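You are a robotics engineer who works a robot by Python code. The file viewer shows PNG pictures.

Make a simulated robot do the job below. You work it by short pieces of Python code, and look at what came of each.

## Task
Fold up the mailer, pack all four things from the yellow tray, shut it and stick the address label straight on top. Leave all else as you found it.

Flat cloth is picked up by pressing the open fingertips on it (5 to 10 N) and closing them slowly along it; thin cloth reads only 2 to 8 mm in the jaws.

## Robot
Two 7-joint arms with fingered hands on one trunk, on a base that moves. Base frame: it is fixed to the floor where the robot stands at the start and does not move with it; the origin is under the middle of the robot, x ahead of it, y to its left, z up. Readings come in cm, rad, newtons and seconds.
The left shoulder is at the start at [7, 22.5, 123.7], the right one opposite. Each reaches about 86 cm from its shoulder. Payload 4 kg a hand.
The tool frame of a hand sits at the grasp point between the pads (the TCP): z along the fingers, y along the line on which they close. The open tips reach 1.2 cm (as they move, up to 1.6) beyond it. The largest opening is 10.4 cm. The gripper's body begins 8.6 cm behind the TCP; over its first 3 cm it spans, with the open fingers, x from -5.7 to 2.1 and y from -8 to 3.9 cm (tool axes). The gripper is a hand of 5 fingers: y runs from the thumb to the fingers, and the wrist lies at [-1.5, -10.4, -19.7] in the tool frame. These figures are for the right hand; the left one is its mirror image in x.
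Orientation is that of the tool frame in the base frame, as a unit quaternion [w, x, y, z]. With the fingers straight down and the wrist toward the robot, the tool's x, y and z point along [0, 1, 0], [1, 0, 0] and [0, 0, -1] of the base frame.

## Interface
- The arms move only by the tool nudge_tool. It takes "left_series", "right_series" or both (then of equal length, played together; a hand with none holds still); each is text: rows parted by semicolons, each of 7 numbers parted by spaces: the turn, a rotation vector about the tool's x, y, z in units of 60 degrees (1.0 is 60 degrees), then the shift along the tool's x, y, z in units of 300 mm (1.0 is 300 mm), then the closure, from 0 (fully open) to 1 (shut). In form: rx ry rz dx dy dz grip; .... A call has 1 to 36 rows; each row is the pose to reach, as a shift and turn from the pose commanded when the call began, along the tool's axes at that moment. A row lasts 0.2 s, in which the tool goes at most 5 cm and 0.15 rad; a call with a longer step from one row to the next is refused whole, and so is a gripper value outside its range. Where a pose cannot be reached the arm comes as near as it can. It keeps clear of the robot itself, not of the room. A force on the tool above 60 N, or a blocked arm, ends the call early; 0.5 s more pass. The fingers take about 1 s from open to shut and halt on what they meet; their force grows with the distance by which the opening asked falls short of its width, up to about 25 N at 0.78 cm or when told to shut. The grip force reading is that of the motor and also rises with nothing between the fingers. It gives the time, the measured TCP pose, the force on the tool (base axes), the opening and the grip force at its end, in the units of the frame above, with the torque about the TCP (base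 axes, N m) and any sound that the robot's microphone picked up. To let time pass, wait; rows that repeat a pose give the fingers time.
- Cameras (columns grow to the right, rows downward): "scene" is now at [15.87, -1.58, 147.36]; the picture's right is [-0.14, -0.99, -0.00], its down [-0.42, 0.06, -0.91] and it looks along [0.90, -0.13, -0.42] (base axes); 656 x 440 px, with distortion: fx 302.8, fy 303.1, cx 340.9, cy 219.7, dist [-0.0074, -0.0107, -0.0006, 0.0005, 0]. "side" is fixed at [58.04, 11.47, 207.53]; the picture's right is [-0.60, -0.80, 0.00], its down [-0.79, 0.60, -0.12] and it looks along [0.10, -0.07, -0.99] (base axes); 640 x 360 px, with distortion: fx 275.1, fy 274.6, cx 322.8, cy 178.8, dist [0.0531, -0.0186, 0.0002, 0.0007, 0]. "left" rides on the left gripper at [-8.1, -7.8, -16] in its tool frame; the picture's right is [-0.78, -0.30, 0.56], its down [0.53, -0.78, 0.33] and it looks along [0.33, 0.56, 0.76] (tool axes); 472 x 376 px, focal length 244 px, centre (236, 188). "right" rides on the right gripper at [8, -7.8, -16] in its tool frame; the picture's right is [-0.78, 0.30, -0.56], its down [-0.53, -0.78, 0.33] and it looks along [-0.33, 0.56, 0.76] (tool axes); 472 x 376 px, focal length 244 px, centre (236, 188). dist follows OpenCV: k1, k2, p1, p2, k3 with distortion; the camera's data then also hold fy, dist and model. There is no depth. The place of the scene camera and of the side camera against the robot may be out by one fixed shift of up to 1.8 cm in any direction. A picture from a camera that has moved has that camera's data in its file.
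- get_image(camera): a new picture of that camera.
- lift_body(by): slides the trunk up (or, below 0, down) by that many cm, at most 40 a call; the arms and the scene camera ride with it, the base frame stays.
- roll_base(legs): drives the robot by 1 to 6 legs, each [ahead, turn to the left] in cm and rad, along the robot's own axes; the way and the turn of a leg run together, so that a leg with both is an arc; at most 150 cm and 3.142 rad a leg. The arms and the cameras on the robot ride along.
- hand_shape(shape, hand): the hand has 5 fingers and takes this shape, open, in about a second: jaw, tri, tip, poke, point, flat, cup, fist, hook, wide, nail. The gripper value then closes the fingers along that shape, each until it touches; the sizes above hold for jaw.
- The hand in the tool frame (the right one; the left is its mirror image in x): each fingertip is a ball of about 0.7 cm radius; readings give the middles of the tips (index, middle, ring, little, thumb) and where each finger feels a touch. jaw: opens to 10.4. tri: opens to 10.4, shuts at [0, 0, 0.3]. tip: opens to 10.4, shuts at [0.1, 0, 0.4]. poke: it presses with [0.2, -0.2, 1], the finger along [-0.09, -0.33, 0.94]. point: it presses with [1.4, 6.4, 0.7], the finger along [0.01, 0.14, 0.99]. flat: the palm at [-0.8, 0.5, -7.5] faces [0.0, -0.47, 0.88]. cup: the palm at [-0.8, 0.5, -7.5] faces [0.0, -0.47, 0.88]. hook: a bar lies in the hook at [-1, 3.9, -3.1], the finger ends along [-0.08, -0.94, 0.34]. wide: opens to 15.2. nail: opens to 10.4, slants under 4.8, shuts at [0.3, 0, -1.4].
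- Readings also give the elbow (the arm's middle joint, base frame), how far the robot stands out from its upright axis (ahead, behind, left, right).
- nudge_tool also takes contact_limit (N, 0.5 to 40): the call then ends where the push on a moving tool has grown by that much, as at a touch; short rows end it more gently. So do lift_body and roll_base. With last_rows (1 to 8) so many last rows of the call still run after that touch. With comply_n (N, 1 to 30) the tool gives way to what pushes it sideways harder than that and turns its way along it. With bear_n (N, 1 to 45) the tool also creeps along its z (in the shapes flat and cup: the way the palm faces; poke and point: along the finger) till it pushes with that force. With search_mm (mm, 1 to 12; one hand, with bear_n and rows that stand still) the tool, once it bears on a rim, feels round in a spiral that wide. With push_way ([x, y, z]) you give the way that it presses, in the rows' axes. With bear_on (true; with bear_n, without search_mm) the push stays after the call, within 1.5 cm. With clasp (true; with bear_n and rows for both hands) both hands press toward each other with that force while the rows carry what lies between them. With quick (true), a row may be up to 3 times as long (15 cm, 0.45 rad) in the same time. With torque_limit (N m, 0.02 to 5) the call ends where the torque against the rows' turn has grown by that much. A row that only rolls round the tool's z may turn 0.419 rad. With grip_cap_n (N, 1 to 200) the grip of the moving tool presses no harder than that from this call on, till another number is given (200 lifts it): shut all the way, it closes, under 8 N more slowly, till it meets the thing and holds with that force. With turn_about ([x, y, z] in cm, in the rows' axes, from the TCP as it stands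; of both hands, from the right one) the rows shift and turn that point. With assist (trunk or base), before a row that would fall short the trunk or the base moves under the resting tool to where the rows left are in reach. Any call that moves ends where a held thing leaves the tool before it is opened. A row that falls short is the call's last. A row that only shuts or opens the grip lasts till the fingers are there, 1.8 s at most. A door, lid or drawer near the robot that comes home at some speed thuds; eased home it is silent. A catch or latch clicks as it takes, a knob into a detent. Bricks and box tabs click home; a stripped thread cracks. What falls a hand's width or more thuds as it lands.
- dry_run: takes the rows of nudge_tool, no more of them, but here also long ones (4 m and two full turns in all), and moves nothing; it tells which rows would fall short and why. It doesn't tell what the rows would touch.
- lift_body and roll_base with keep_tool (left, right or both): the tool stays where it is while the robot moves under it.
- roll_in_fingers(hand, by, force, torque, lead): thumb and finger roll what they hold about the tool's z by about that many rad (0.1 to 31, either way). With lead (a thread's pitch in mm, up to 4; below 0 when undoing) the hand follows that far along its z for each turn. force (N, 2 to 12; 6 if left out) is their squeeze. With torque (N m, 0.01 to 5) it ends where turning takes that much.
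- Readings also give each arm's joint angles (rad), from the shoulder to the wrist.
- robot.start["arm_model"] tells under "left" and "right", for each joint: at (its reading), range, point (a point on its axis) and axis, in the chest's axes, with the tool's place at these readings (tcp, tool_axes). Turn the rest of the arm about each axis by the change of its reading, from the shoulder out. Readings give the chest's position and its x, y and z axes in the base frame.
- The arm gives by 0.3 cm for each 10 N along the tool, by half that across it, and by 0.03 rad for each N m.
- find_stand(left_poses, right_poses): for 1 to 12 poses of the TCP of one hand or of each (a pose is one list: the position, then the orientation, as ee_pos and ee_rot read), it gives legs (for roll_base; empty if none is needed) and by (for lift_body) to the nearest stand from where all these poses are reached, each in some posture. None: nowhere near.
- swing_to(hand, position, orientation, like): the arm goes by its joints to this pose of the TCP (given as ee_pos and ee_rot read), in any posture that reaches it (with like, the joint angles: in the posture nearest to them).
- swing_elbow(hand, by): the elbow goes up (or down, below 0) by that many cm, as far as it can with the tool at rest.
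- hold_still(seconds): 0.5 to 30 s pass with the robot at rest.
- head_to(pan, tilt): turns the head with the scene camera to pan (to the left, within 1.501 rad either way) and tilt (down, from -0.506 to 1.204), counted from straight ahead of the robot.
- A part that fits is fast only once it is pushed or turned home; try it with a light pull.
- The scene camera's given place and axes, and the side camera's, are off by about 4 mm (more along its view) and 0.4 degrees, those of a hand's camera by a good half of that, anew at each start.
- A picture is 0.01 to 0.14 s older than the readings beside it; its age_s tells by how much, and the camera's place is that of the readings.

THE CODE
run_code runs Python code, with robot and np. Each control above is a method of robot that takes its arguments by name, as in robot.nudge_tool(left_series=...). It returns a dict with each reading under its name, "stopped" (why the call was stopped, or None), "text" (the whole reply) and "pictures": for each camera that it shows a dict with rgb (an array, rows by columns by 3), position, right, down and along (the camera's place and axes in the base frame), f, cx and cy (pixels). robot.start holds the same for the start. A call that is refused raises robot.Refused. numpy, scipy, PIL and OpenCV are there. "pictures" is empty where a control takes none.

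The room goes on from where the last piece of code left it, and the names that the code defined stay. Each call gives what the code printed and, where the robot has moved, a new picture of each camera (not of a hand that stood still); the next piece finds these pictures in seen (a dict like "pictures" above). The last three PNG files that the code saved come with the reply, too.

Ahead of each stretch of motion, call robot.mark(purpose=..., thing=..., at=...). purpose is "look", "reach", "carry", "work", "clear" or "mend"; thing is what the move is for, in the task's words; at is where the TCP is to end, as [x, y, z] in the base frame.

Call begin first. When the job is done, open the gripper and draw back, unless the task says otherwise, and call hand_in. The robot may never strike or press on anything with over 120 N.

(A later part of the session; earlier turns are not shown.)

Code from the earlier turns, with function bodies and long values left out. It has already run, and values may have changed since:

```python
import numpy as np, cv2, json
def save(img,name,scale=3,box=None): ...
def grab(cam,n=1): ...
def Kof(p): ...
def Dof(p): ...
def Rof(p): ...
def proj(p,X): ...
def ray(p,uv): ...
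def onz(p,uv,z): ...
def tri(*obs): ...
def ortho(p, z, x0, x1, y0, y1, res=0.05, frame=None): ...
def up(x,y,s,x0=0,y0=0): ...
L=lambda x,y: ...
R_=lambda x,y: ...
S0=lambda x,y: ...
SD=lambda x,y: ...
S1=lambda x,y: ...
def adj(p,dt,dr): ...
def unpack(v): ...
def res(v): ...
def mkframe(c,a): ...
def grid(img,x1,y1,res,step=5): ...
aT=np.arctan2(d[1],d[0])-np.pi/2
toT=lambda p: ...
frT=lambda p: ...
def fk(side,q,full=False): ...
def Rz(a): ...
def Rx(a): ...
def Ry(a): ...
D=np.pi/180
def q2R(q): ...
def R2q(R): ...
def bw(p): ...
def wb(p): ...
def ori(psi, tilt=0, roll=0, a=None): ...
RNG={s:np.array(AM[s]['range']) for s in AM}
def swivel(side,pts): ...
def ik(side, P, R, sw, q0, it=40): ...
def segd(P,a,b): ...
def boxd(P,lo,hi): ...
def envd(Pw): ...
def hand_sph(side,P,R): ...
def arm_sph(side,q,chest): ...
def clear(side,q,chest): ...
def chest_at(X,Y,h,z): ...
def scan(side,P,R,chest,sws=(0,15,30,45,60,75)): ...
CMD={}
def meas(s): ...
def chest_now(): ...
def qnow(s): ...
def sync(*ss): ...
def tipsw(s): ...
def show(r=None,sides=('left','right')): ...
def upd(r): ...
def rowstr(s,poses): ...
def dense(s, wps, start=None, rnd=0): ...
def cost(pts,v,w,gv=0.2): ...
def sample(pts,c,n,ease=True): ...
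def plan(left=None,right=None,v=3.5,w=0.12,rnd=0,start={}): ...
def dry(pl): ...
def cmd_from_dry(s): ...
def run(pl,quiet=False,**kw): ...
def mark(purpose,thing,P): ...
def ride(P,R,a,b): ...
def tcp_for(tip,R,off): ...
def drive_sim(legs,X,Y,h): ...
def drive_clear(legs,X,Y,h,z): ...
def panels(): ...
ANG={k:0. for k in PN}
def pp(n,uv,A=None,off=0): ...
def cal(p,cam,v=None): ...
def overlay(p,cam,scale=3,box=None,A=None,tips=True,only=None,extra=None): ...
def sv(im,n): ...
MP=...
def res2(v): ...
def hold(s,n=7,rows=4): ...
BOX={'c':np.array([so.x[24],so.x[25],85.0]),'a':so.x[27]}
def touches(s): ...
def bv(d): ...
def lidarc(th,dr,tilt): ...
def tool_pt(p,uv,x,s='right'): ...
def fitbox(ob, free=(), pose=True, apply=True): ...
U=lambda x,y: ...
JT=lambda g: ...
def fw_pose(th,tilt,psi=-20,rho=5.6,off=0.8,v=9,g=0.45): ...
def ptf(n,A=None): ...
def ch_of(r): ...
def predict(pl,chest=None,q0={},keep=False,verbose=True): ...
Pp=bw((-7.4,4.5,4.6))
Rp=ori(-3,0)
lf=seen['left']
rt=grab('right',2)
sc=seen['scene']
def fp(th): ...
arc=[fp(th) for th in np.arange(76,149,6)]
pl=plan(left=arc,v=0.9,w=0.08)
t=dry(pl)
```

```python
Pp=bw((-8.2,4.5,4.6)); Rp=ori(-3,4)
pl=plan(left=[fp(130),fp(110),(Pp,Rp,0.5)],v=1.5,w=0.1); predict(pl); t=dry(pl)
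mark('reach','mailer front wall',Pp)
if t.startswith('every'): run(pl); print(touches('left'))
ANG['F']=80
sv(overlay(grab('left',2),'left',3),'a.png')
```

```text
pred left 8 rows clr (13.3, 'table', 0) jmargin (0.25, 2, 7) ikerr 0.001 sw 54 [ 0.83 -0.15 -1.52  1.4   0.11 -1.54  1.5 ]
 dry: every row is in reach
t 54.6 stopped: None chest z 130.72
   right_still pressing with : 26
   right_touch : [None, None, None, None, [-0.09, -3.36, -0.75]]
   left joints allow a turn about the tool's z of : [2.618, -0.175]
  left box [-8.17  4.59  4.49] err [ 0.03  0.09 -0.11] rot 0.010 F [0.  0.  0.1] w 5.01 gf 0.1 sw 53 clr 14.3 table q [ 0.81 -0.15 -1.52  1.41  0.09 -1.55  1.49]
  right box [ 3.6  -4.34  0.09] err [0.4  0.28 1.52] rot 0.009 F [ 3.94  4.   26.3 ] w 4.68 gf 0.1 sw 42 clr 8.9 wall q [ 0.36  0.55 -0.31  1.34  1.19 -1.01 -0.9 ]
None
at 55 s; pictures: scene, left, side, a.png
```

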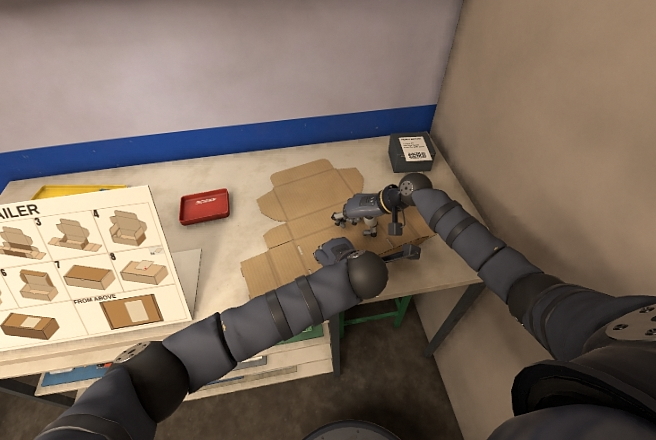

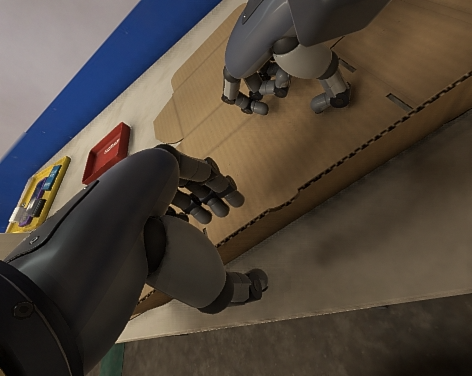

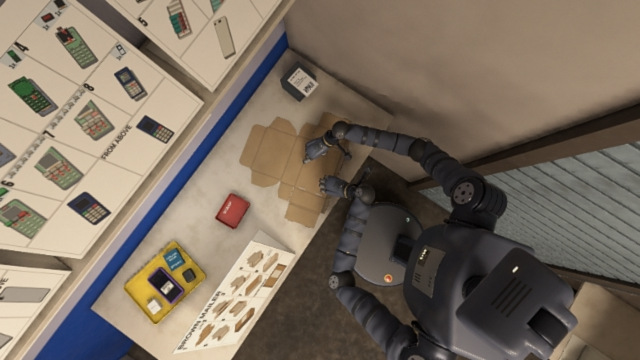

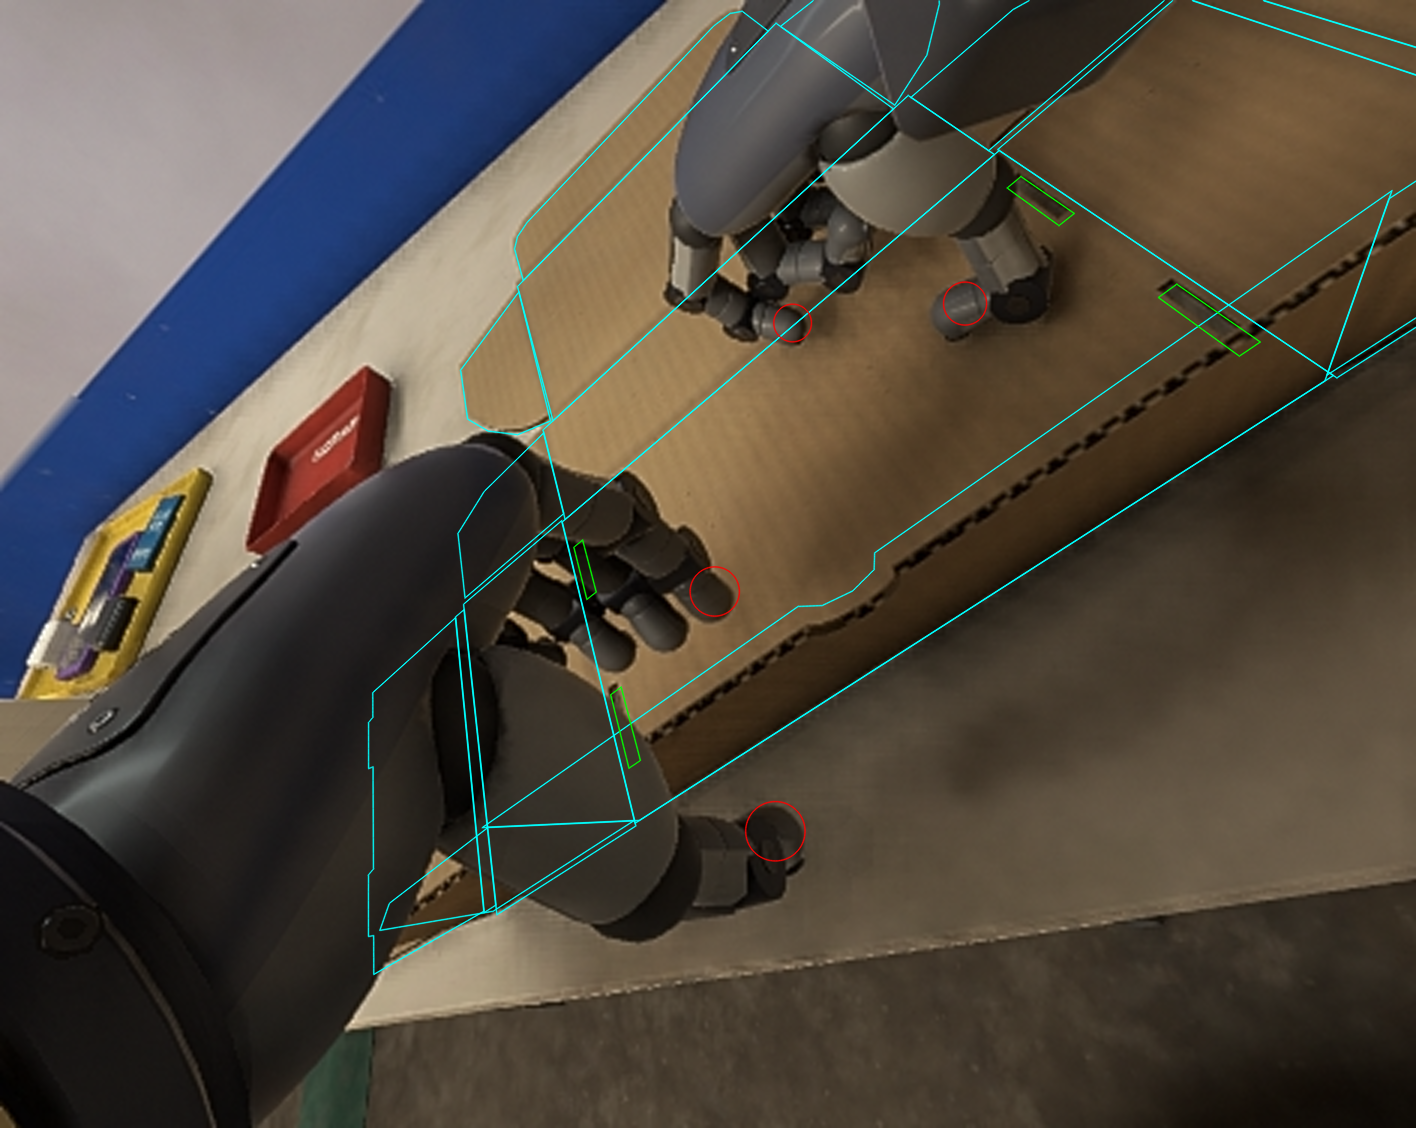

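```python
lf=seen['left']; sc=seen['scene']
fitbox([(lf,'left','base',MP['slotBR'],up(1040,201,3)),(lf,'left','dL',MP['dL'],up(458,364,3)),(lf,'left','F',(-14.2,-1),up(897,571,3)),(lf,'left','F',(-14.2,1),up(806,629,3)),
(sc,'scene','iL',MP['iwBL'],(240.3,263.3)),(sc,'scene','dR',(26,-16.45),(354.6,167.3)),(sc,'scene','dL',MP['dL'],(256.4,200.2))],free=('F',))
B0=dict(BOX); B1={'c':frT([63.6,-20,85.0]),'a':aT}
def inbox(B,p): return B['c']+Rz(B['a'])@np.array(p,float)
pin=pp('F',[(-11.9,1.5)])[0]; tF=90-ANG['F']; print(pin,tF)
Pp0=inbox(B0,pin); Rp0=ori(0,tF,a=B0['a'])
def rolled(B,rho,ax=24):
    Rr=Rx(-rho*D); p=Rr@(pin-[0,ax,0])+[0,ax,0]
    return inbox(B,p),Rz(B['a'])@Rr@ori(0,tF,a=0)
NI=np.array([0.12,3.0,-1.37])
Rhk=ori(0,-20,a=B1['a']); Ppre=inbox(B1,(29.5,-12.5,7))-Rhk@NI; Phk=inbox(B1,(26.1,-12.5,2.4))-Rhk@NI
plA=plan(left=[(Pp0,Rp0,0.8)],right=[(CMD['right'][0]+[0,0,5],None),(CMD['right'][0]+[0,0,8]+bv((6,-3,0)),ori(20,0))],rnd=2,v=2.5)
q=predict(plA); dry(plA)
plB=plan(left=[rolled(B1,1)+(1,),rolled(B1,7)+(1,)],right=[(Ppre,Rhk)],v=1.5,w=0.06,start={'left':(Pp0,Rp0,1),'right':plA['right'][-1]}); q=predict(plB,q0=q)
predict(plan(right=[(Ppre+[0,0,-4.6],Rhk),(Phk,Rhk)],start={'right':plB['right'][-1]}),q0=q)
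dry({s:plA[s]+plB[s] for s in plA})
```

```text
centre [74.63  2.08] T [ 71.3  -22.14] ang T 14.58 shift [-0.14 -0.03] {'F': np.float64(75.6)} res [[-0.0, -0.4], [0.5, 2.4], [-1.8, 0.7], [2.4, -0.7], [-0.1, -0.2], [1.4, 0.0], [-0.6, -0.3]]
[-8.52  1.5   4.46] 14.417887204239676
 pred left 8 rows clr (13.0, 'table', 7) jmargin (0.14, 2, 7) ikerr 0.001 sw 54 [ 0.78 -0.26 -1.62  1.3  -0.1  -1.59  1.63]
 pred right 8 rows clr (7.7, 'wall', 2) jmargin (0.87, 6, 7) ikerr 0.001 sw 38 [ 0.52  0.53 -0.33  1.39  0.75 -1.13 -0.2 ]
 dry: every row is in reach
 pred left 13 rows clr (13.1, 'table', 0) jmargin (0.15, 2, 0) ikerr 0.001 sw 57 [ 0.8   0.1  -1.69  1.89 -0.11 -1.55  1.61]
 pred right 13 rows clr (5.5, 'holder', 12) jmargin (0.54, 4, 12) ikerr 0.001 sw 30 [ 1.02  0.34 -0.39  0.57  0.47 -1.26  0.15]
 pred right 3 rows clr (3.0, 'holder', 1) jmargin (0.41, 4, 0) ikerr 0.000 sw 33 [ 0.84  0.38 -0.38  0.78  0.47 -1.26  0.22]
 dry: every row is in reach
at 55 s; pictures: scene, side
```

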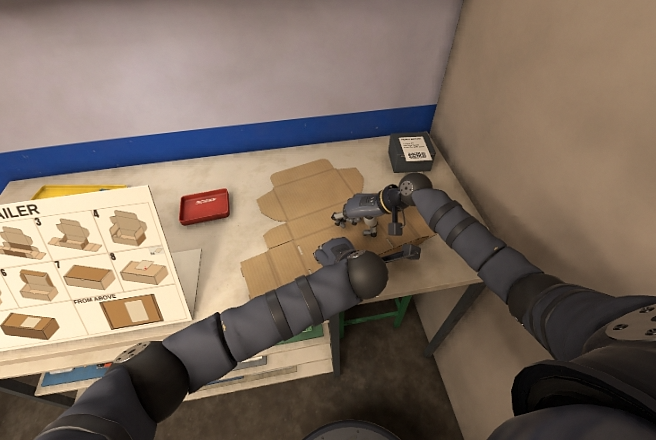

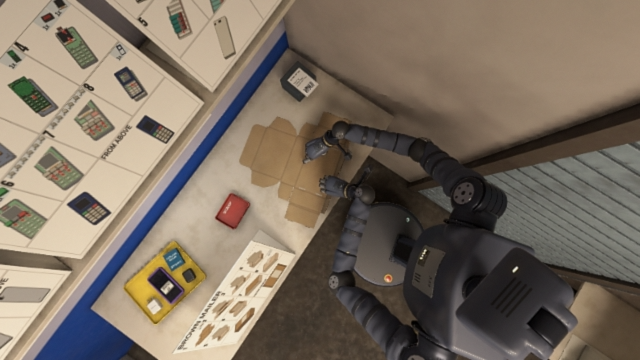

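```python
CMD['right']=cmd_from_dry('right')
mark('reach','mailer front wall',Pp0)
plA=plan(left=[(Pp0,Rp0,0.8)],right=[(CMD['right'][0]+[0,0,5.5],None),(CMD['right'][0]+[0,0,9]+bv((6,-3,0)),ori(20,0))],rnd=2,v=2.5)
plA['left']+=[(Pp0,Rp0,1.0)]*2; plA['right']+=[plA['right'][-1]]*2
run(plA); print(touches('left'))
mark('carry','mailer (square it and tilt it for the lid)',rolled(B1,7)[0])
plB=plan(left=[rolled(B1,1)+(1,),rolled(B1,7)+(1,)],right=[(Ppre,Rhk)],v=1.5,w=0.06)
BOX=dict(B1); run(plB); print(touches('left'))
ANG.update(roll=-7,z=24*np.sin(7*D))
sv(overlay(grab('right',2),'right',3),'a.png'); sv(overlay(grab('scene',2),'scene',4,(200,150,500,400)),'b.png');sv(overlay(grab('left',2),'left',3),'c.png')
```

```text
t 58.2 stopped: None chest z 130.68
   left_mean force : [-0.11, -0.24, -0.05]
   left_touch : [[-0.62, 0.28, 0.48], [1.03, 0.08, 0.31], [2.68, -0.07, -0.01], None, [-0.04, -0.11, 0.17]]
   right_mean force : [-0.11, 0.15, 0.07]
   left joints allow a turn about the tool's z of : [1.571, 0.0]
   right joints allow a turn about the tool's z of : [1.222, -1.396]
  left box [-8.43  1.63  4.46] err [0.09 0.13 0.  ] rot 0.006 F [ 0.22  0.33 -0.4 ] w 0.01 gf 25.4 sw 62 clr 13.1 table q [ 0.87 -0.27 -1.71  1.31  0.02 -1.6   1.72]
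  right box [ 9.28 -7.73  7.38] err [-0.05 -0.14 -0.09] rot 0.019 F [ 0.2  -0.61 -0.6 ] w 4.57 gf 0.1 sw 38 clr 10.2 wall q [ 0.53  0.54 -0.32  1.41  0.78 -1.16 -0.2 ]
[([-0.62, 0.28, 0.48], [-8.04, 1.02, 4.06]), ([1.03, 0.08, 0.31], [-8.28, 2.67, 4.18]), ([2.68, -0.07, -0.01], [-8.51, 4.31, 4.46]), None, ([-0.04, -0.11, 0.17], [-8.5, 1.6, 4.27])]
t 61.3 stopped: None chest z 130.73
   left_touch : [[-0.71, 0.34, 0.47], [1.01, 0.11, 0.3], [2.71, -0.22, -0.03], None, [0.02, -0.11, 0.29]]
   left joints allow a turn about the tool's z of : [2.618, -0.698]
   right joints allow a turn about the tool's z of : [0.524, -0.349]
  left box [-8.57  2.35  7.1 ] err [-0.05  0.14 -0.07] rot 0.012 F [ 0.19 -0.38 -1.  ] w 0.01 gf 25.2 sw 50 clr 18.1 table q [ 0.69  0.11 -1.59  1.9  -0.17 -1.53  1.5 ]
  right box [ 26.37 -12.71   6.46] err [ 0.15 -0.09 -0.28] rot 0.018 F [ 0.03  0.41 -0.1 ] w 4.57 gf 0.1 sw 31 clr 5.3 holder q [ 1.03  0.35 -0.39  0.56  0.49 -1.25  0.14]
[([-0.71, 0.34, 0.47], [-8.13, 1.6, 6.81]), ([1.01, 0.11, 0.3], [-8.39, 3.32, 6.72]), ([2.71, -0.22, -0.03], [-8.79, 5.04, 6.76]), None, ([0.02, -0.11, 0.29], [-8.61, 2.33, 6.79])]
at 61 s; pictures: scene, right, left, side, a.png, b.png, c.png
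```

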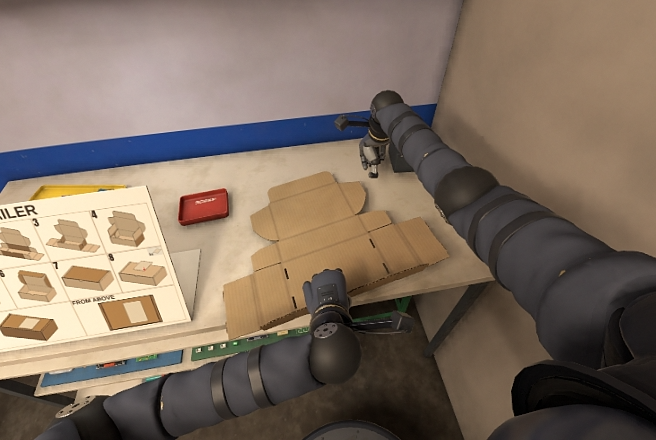

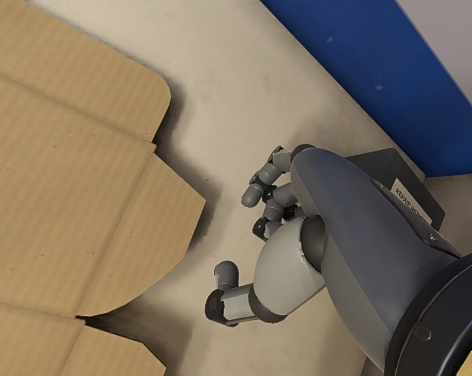

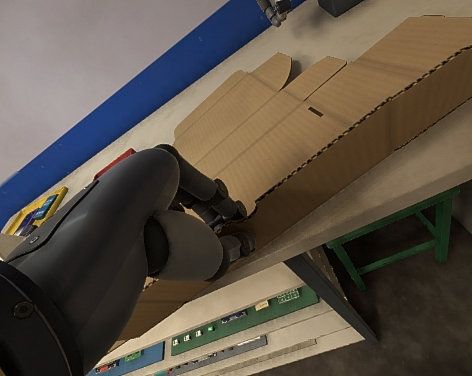

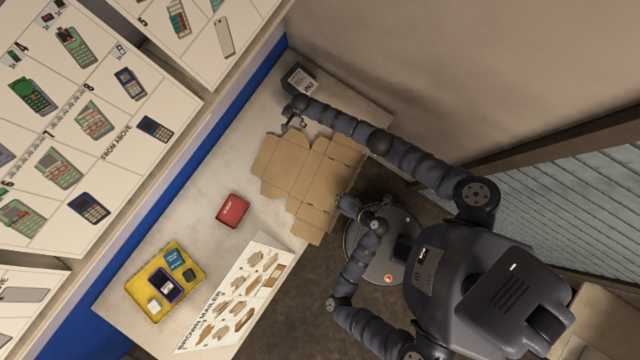

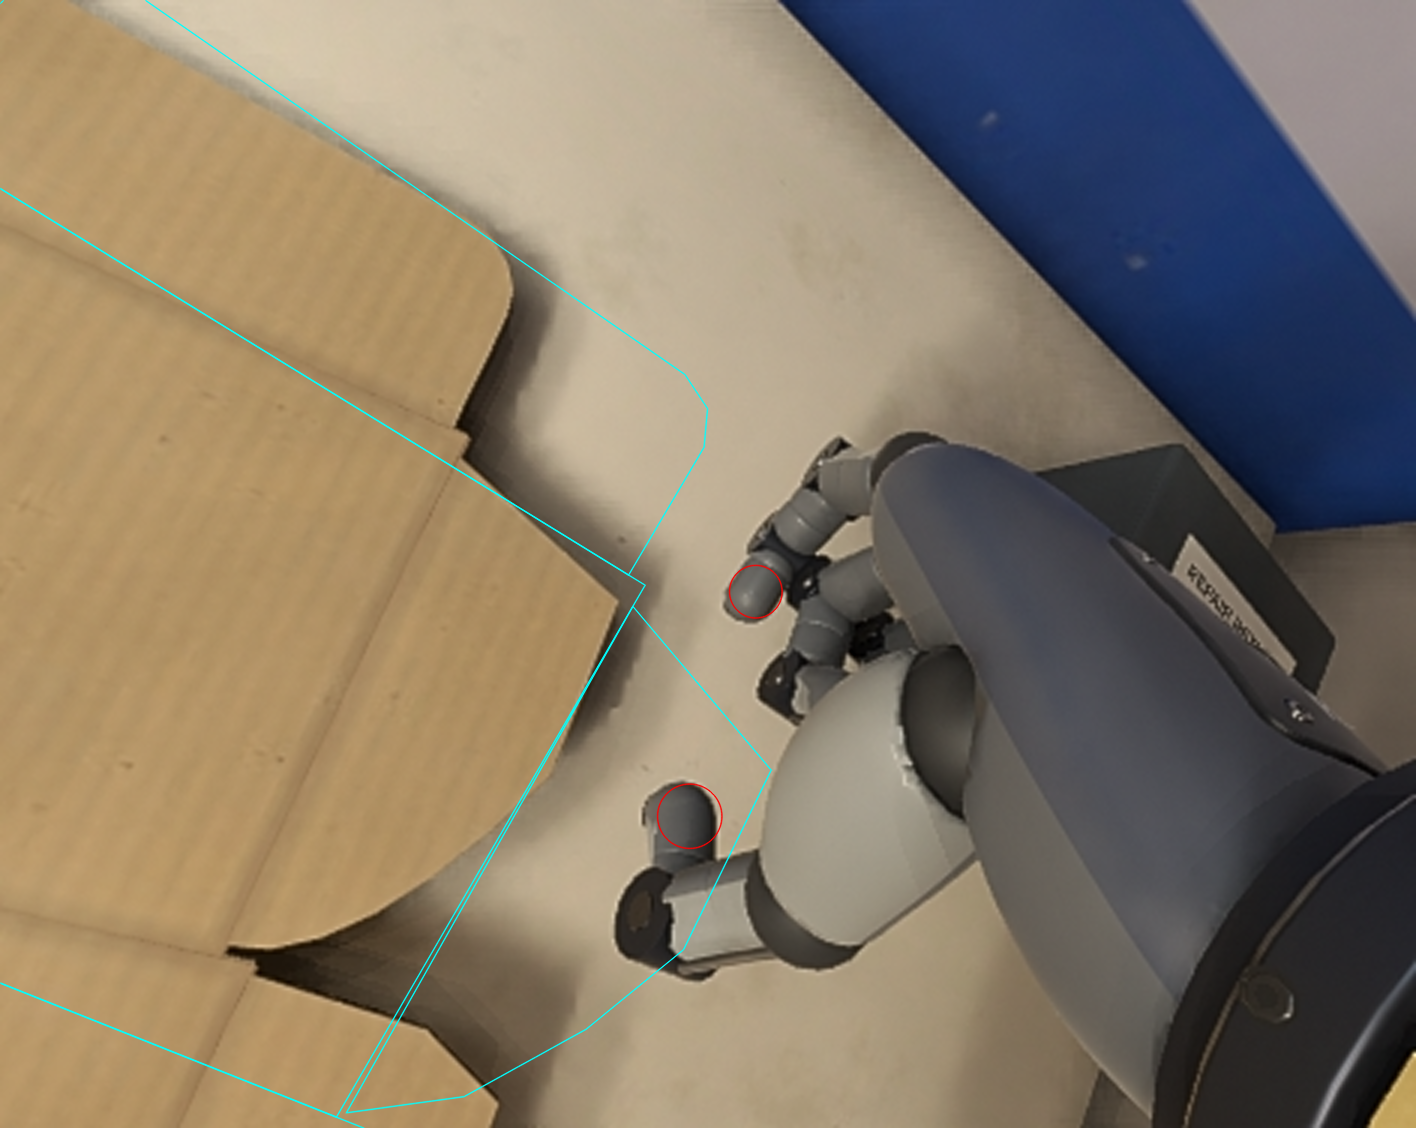

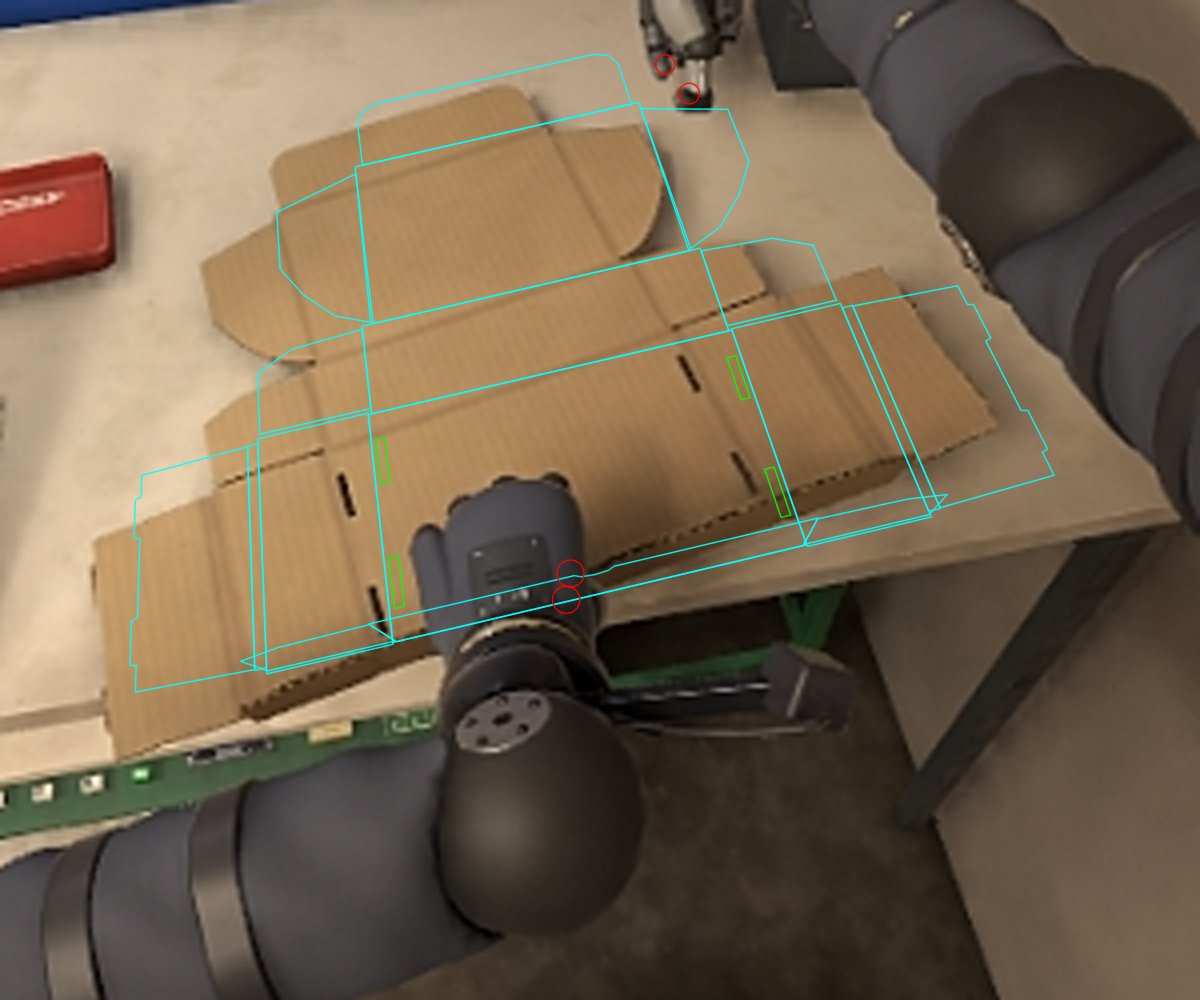

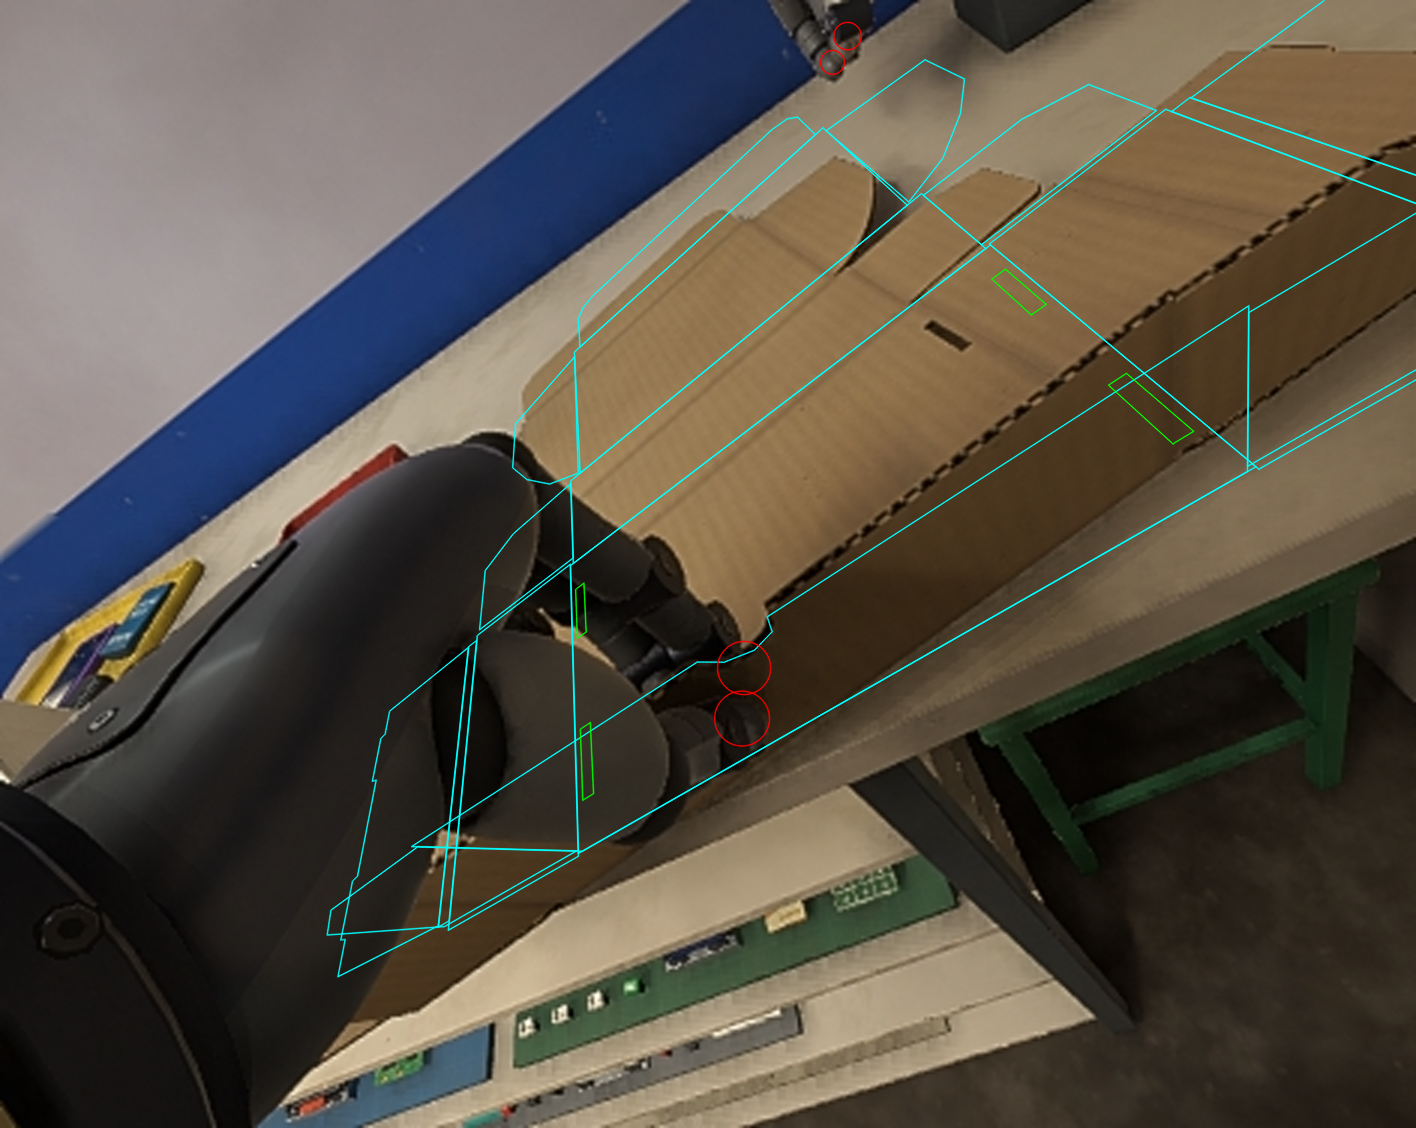

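```python
lf=seen['left']; sc=seen['scene']; rt=seen['right']
fitbox([(sc,'scene','base',MP['slotBL'],U(346,494)),(sc,'scene','base',MP['slotBR'],U(689,373)),(sc,'scene','base',MP['slotFR'],U(744,473)),(sc,'scene','iL',MP['iwBL'],U(93,541)),(sc,'scene','iL',MP['iwFL'],U(118,759)),(sc,'scene','iR',MP['iwBR'],U(881,267)),(sc,'scene','iR',MP['iwFR'],U(997,426)),
(sc,'scene','dL',MP['dL'],U(201,267)),(sc,'scene','dR',(26,-16.45),U(641,126)),(sc,'scene','eBL',(12.4,18.3),U(204,426)),(sc,'scene','eBR',(7.8,-18.3),U(766,291)),
(lf,'left','base',MP['slotBR'],up(948,336,3)),(lf,'left','dR',(26,-16.45),up(836,157,3)),(lf,'left','F',(-14.2,-1),up(767,605,3)),(lf,'left','iR',MP['iwBR'],up(1226,51,3)),(lf,'left','eBR',(12.4,-18.3),up(983,169,3)),(lf,'left','F',(-14.2,-11.3),up(1172,294,3)),
(rt,'right','lid',(28.7,-10.55),up(470,437,3)),(rt,'right','dR',(26,-16.45),up(618,600,3)),(rt,'right','B',(14.25,-11.3),up(257,962,3)),(rt,'right','eBR',(12.4,-18.3),up(497,1102,3))],free=('z','pitch','roll','F','B','lid'))
print(pp('dR',[(27.34,-12.5),(26,-16.4),(20,-12.5)]),pp('tuck',[(34.8,-8),(34.8,8)]),pp('base',[(-7.4,0),(7.4,0)]))
sv(overlay(rt,'right',3),'a.png'); show()
```

```text
centre [66.19  3.24] T [ 63.69 -18.32] ang T 8.79 shift [0.09 1.68] {'z': np.float64(2.3), 'pitch': np.float64(3.3), 'roll': np.float64(-4.4), 'F': np.float64(73.1), 'B': np.float64(0.9), 'lid': np.float64(0.1)} res [[0.7, -0.2], [0.2, -0.1], [0.3, 0.3], [0.7, -0.4], [0.5, -0.3], [0.1, -0.3], [0.6, 0.2], [0.1, -0.9], [-0.6, -0.4], [0.2, -0.5], [1.3, 0.0], [-0.4, -0.4], [0.4, 0.1], [-0.1, 0.8], [0.3, 0.2], [0.8, -0.1], [-0.3, -0.2], [-1.2, 0.1], [-0.0, -0.2], [-0.7, 0.4], [0.4, -1.2]]
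[[ 27.37 -12.44   2.06]
 [ 26.04 -16.33   2.41]
 [ 20.03 -12.45   2.36]] [[34.8  -7.94  1.41]
 [34.73  8.01  0.19]] [[-7.39  0.    2.8 ]
 [ 7.39  0.    1.94]]
t 61.3 stopped: None chest z 130.73
   left_touch : [[-0.71, 0.34, 0.47], [1.01, 0.11, 0.3], [2.71, -0.22, -0.03], None, [0.02, -0.11, 0.29]]
   left joints allow a turn about the tool's z of : [2.618, -0.698]
   right joints allow a turn about the tool's z of : [0.524, -0.349]
  left box [-8.46  1.98  7.1 ] err [-0.03  0.14 -0.07] rot 0.012 F [ 0.13 -0.4  -1.  ] w 0.01 gf 25.2 sw 50 clr 18.1 table q [ 0.69  0.11 -1.59  1.9  -0.17 -1.53  1.5 ]
  right box [ 23.77 -18.24   6.46] err [ 0.14 -0.12 -0.28] rot 0.018 F [ 0.1  0.4 -0.1] w 4.57 gf 0.1 sw 31 clr 5.3 holder q [ 1.03  0.35 -0.39  0.56  0.49 -1.25  0.14]
at 61 s; pictures: a.png
```

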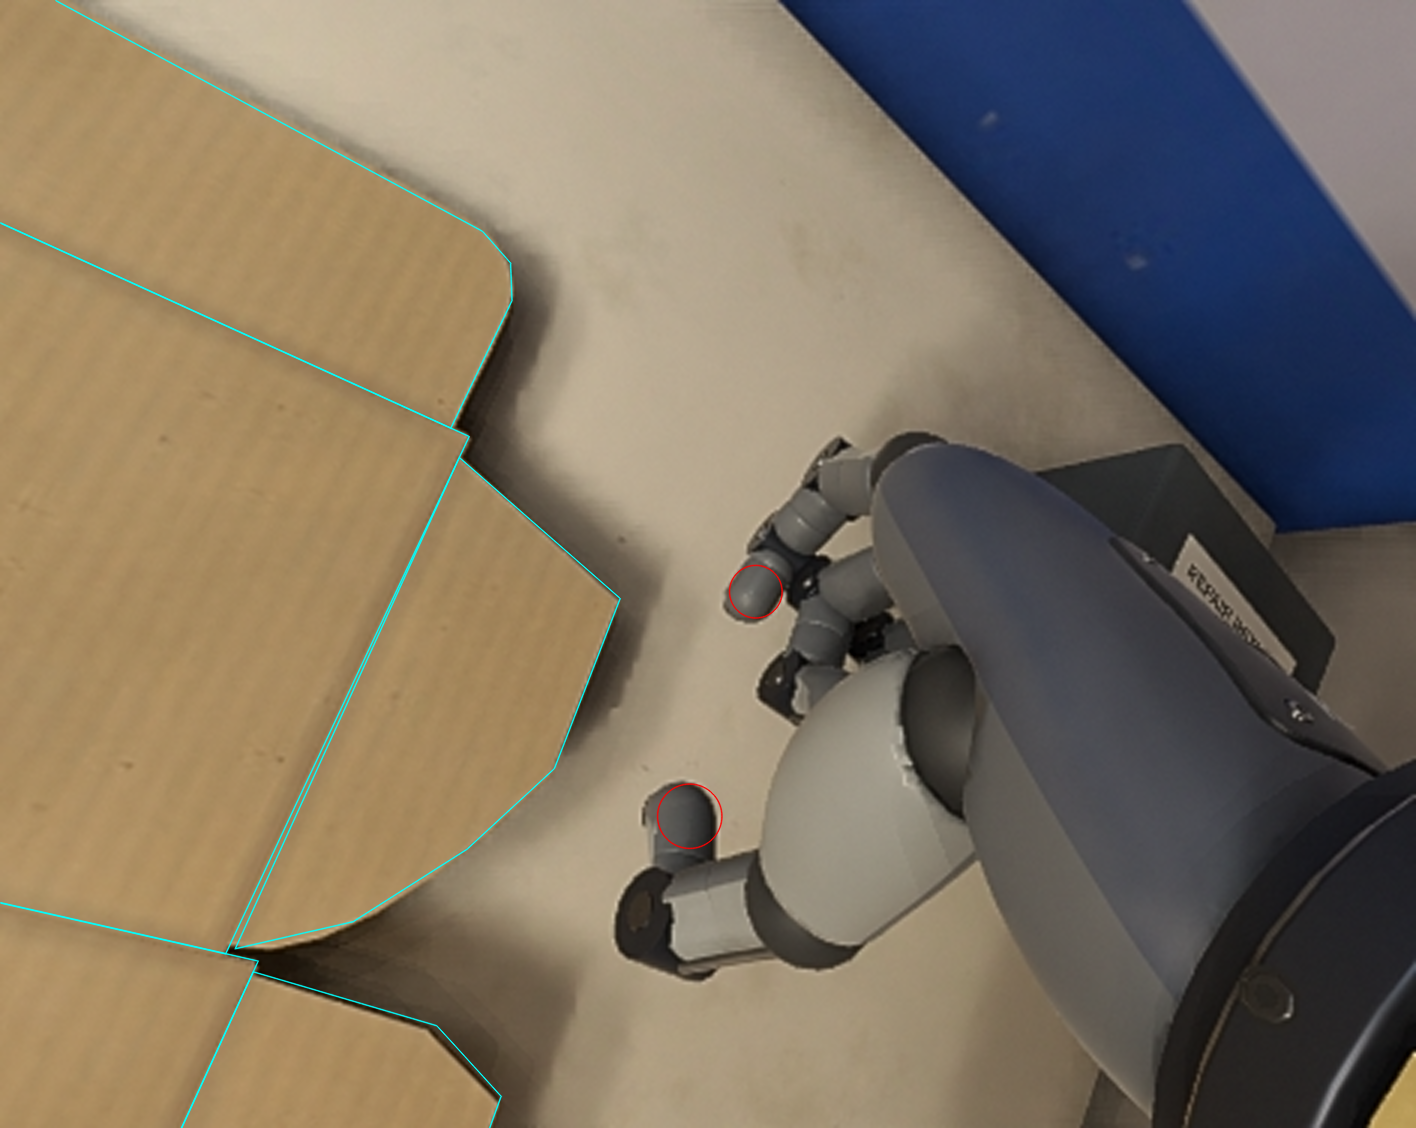

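```python
Rhk=ori(-3,-20); Ppre=tcp_for((29.6,-12.6,1.2),Rhk,NI); Phk=tcp_for((26.0,-12.6,1.2),Rhk,NI)
pl=plan(right=[(Ppre+[0,0,1.5],Rhk),(Ppre,Rhk),(Phk,Rhk)],v=1.3,rnd=0.6); predict(pl)
mark('reach','mailer lid edge',Phk)
run(pl); print(touches('right'),wb(tipsw('right')[[0,4]]))
p=grab('right',2); sv(overlay(p,'right',5,(150,100,350,330)),'a.png')
```

```text
pred right 11 rows clr (4.1, 'table', 6) jmargin (-16.54, 7, 8) ikerr 3.816 sw -86 [ 13.76  -0.11   1.55   0.53   1.85   0.95 -16.07]
t 62.7 stopped: None chest z 130.79
   left_touch : [[-0.75, 0.29, 0.5], [1.0, 0.02, 0.22], [2.64, -0.23, 0.04], None, [0.06, -0.14, 0.31]]
   right hand out of reach, approached as far as the arm can : row 4 (row 4: the arm is stretched; short by 0.5 cm and 0.0 rad)
   right joints allow a turn about the tool's z of : [0.175, 0.0]
  left box [-8.45  1.93  7.09] err [-0.02  0.09 -0.08] rot 0.012 F [-0.08  0.49 -1.  ] w 0.01 gf 24.6 sw 50 clr 18.2 table q [ 0.69  0.11 -1.59  1.9  -0.17 -1.53  1.5 ]
  right box [ 24.8  -15.4    4.33] err [-0.11 -0.1  -0.06] rot 0.000 F [-0.08  0.27  0.8 ] w 4.57 gf 0.0 sw 28 clr 6.6 holder q [ 1.15  0.24 -0.41  0.24  0.48 -1.08  0.04]
None [[ 28.12 -15.56   4.57]
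 [ 22.42 -15.11   6.83]]
at 63 s; pictures: scene, right, side, a.png
```

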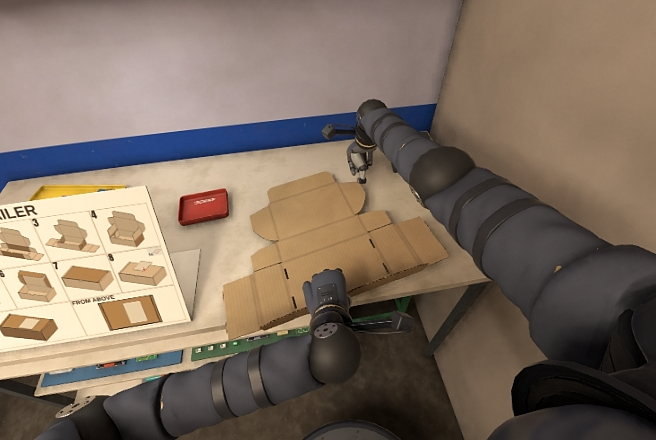

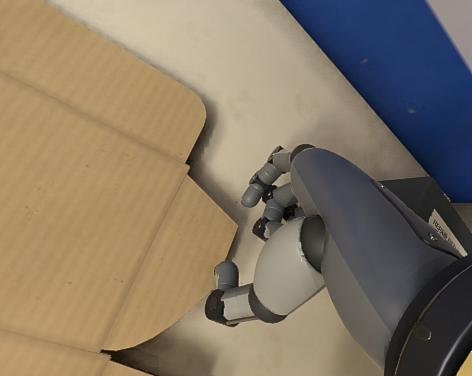

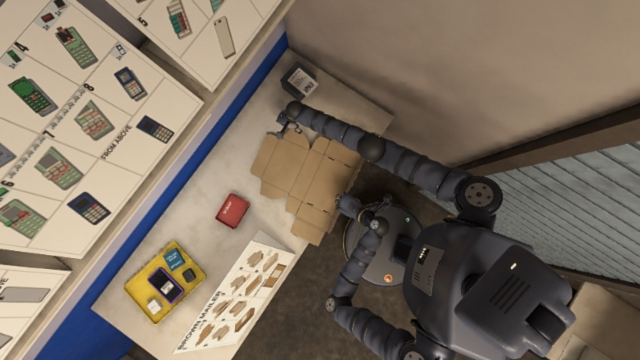

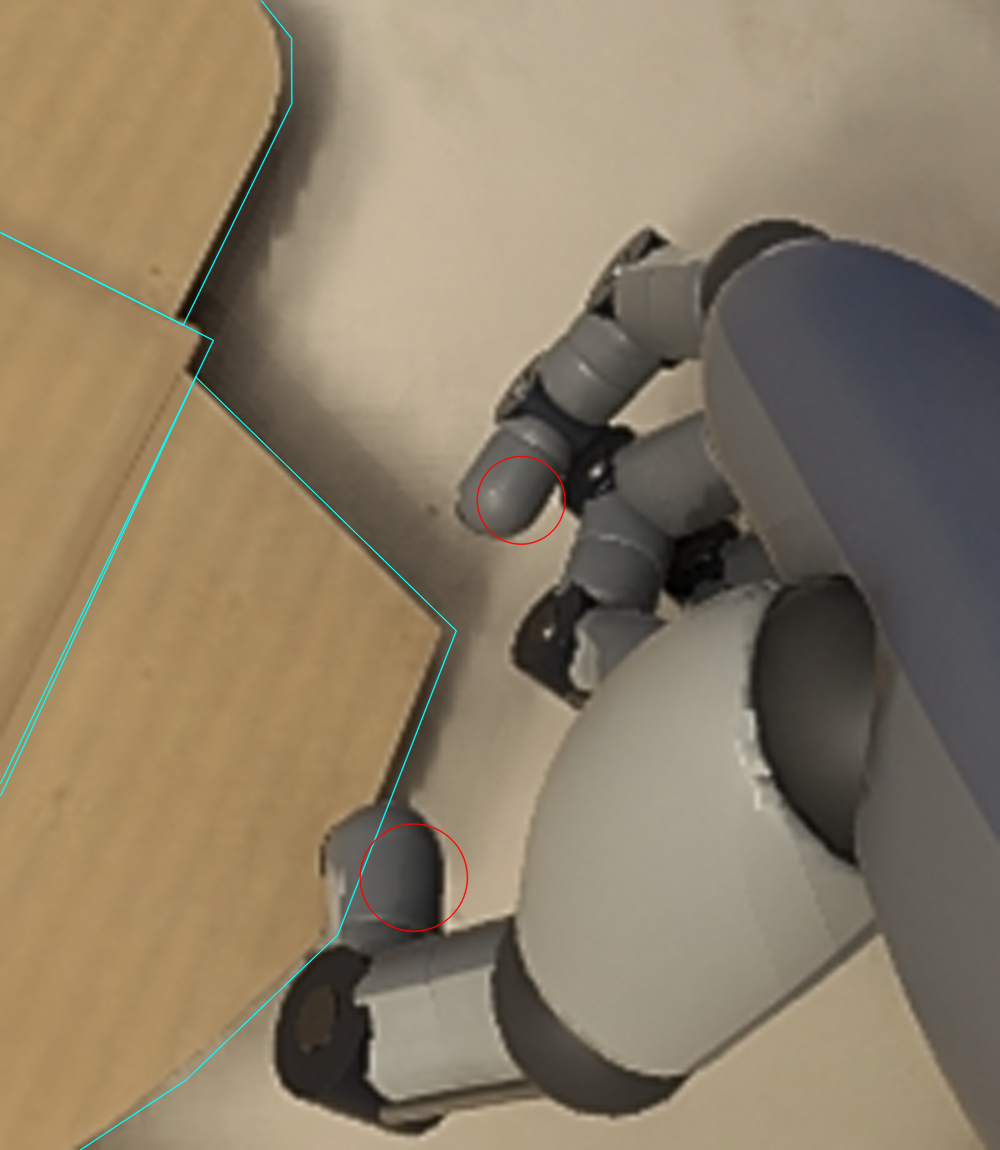

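```python
def check(pl,minclr=1.5,q0={}):
    ch=chest_now(); ok=True
    for s,rows in pl.items():
        q=q0.get(s,qnow(s)); worst=(99,'',0); wm=(9,0,0); we=0
        for i,(P,R,g) in enumerate(rows):
            q,e=ik(s,ch[1].T@(P-ch[0]),ch[1].T@R,None,q); c,k=clear(s,q,ch); m=np.minimum(q-RNG[s][:,0],RNG[s][:,1]-q)
            if c<worst[0]: worst=(round(float(c),1),k,i)
            if m.min()<wm[0]: wm=(round(float(m.min()),2),int(m.argmin())+1,i)
            we=max(we,e)
            if e>0.01: break
        print(' pred',s,len(rows),'rows clr',worst,'jm',wm,'ikerr %.3f'%we,'sw %.0f'%(swivel(s,fk(s,q,True)[2])/D))
        ok&=(worst[0]>=minclr and we<0.01)
    t=dry(pl); return ok and t.startswith('every')
def go(pl,minclr=1.5,**kw):
    if not check(pl,minclr): raise RuntimeError('plan refused by my own check')
    return run(pl,**kw)
mark('reach','mailer lid edge',Phk)
r=upd(robot.roll_base(legs=[[5,0]],keep_tool='both'))
for s in CMD: CMD[s]=cmd_from_dry(s)
show()
pl=plan(right=[(Ppre+[0,0,1.5],Rhk),(Ppre,Rhk)],v=1.5,rnd=0.6); go(pl)
p=grab('right',2); sv(overlay(p,'right',5,(150,100,350,330)),'a.png'); print(wb(tipsw('right')[[0,4]]))
```

```text
t 64.4 stopped: None chest z 130.74
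   left_touch : [[-0.62, 0.32, 0.43], [1.06, 0.09, 0.26], [2.66, -0.13, -0.01], None, [-0.02, -0.12, 0.37]]
  left box [-8.5   1.92  7.06] err [-0.05 -0.1  -0.04] rot 0.000 F [ 0.49 -0.37 -1.3 ] w 0.01 gf 25.3 sw 44 clr 18.1 table q [ 0.62  0.09 -1.66  1.97 -0.27 -1.64  1.51]
  right box [ 24.87 -15.29   4.31] err [-0.01  0.09 -0.07] rot 0.000 F [-0.49  0.14  0.8 ] w 4.57 gf 0.0 sw 33 clr 6.6 holder q [ 0.83  0.39 -0.38  0.89  0.49 -1.35  0.21]
 pred right 4 rows clr (7.4, 'holder', 0) jm (0.64, 4, 3) ikerr 0.001 sw 31
 dry: every row is in reach
t 65.7 stopped: None chest z 130.74
   left_touch : [[-0.73, 0.21, 0.45], [1.03, 0.11, 0.33], [2.69, -0.19, -0.02], None, [0.06, -0.03, 0.27]]
   right joints allow a turn about the tool's z of : [0.698, -0.524]
  left box [-8.45  1.91  7.05] err [ 0.01 -0.11 -0.05] rot 0.002 F [-0.44  0.46  0.1 ] w 0.01 gf 25.1 sw 44 clr 18.1 table q [ 0.62  0.09 -1.65  1.97 -0.27 -1.64  1.51]
  right box [ 26.18 -12.55   0.83] err [-0.13 -0.01 -0.11] rot 0.004 F [ 0.63  0.12 -0.8 ] w 4.57 gf 0.1 sw 31 clr 9.3 holder q [ 0.89  0.29 -0.42  0.68  0.46 -1.21  0.16]
[[ 29.5  -12.55   1.07]
 [ 23.78 -12.34   3.33]]
at 66 s; pictures: scene, right, side, a.png
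```

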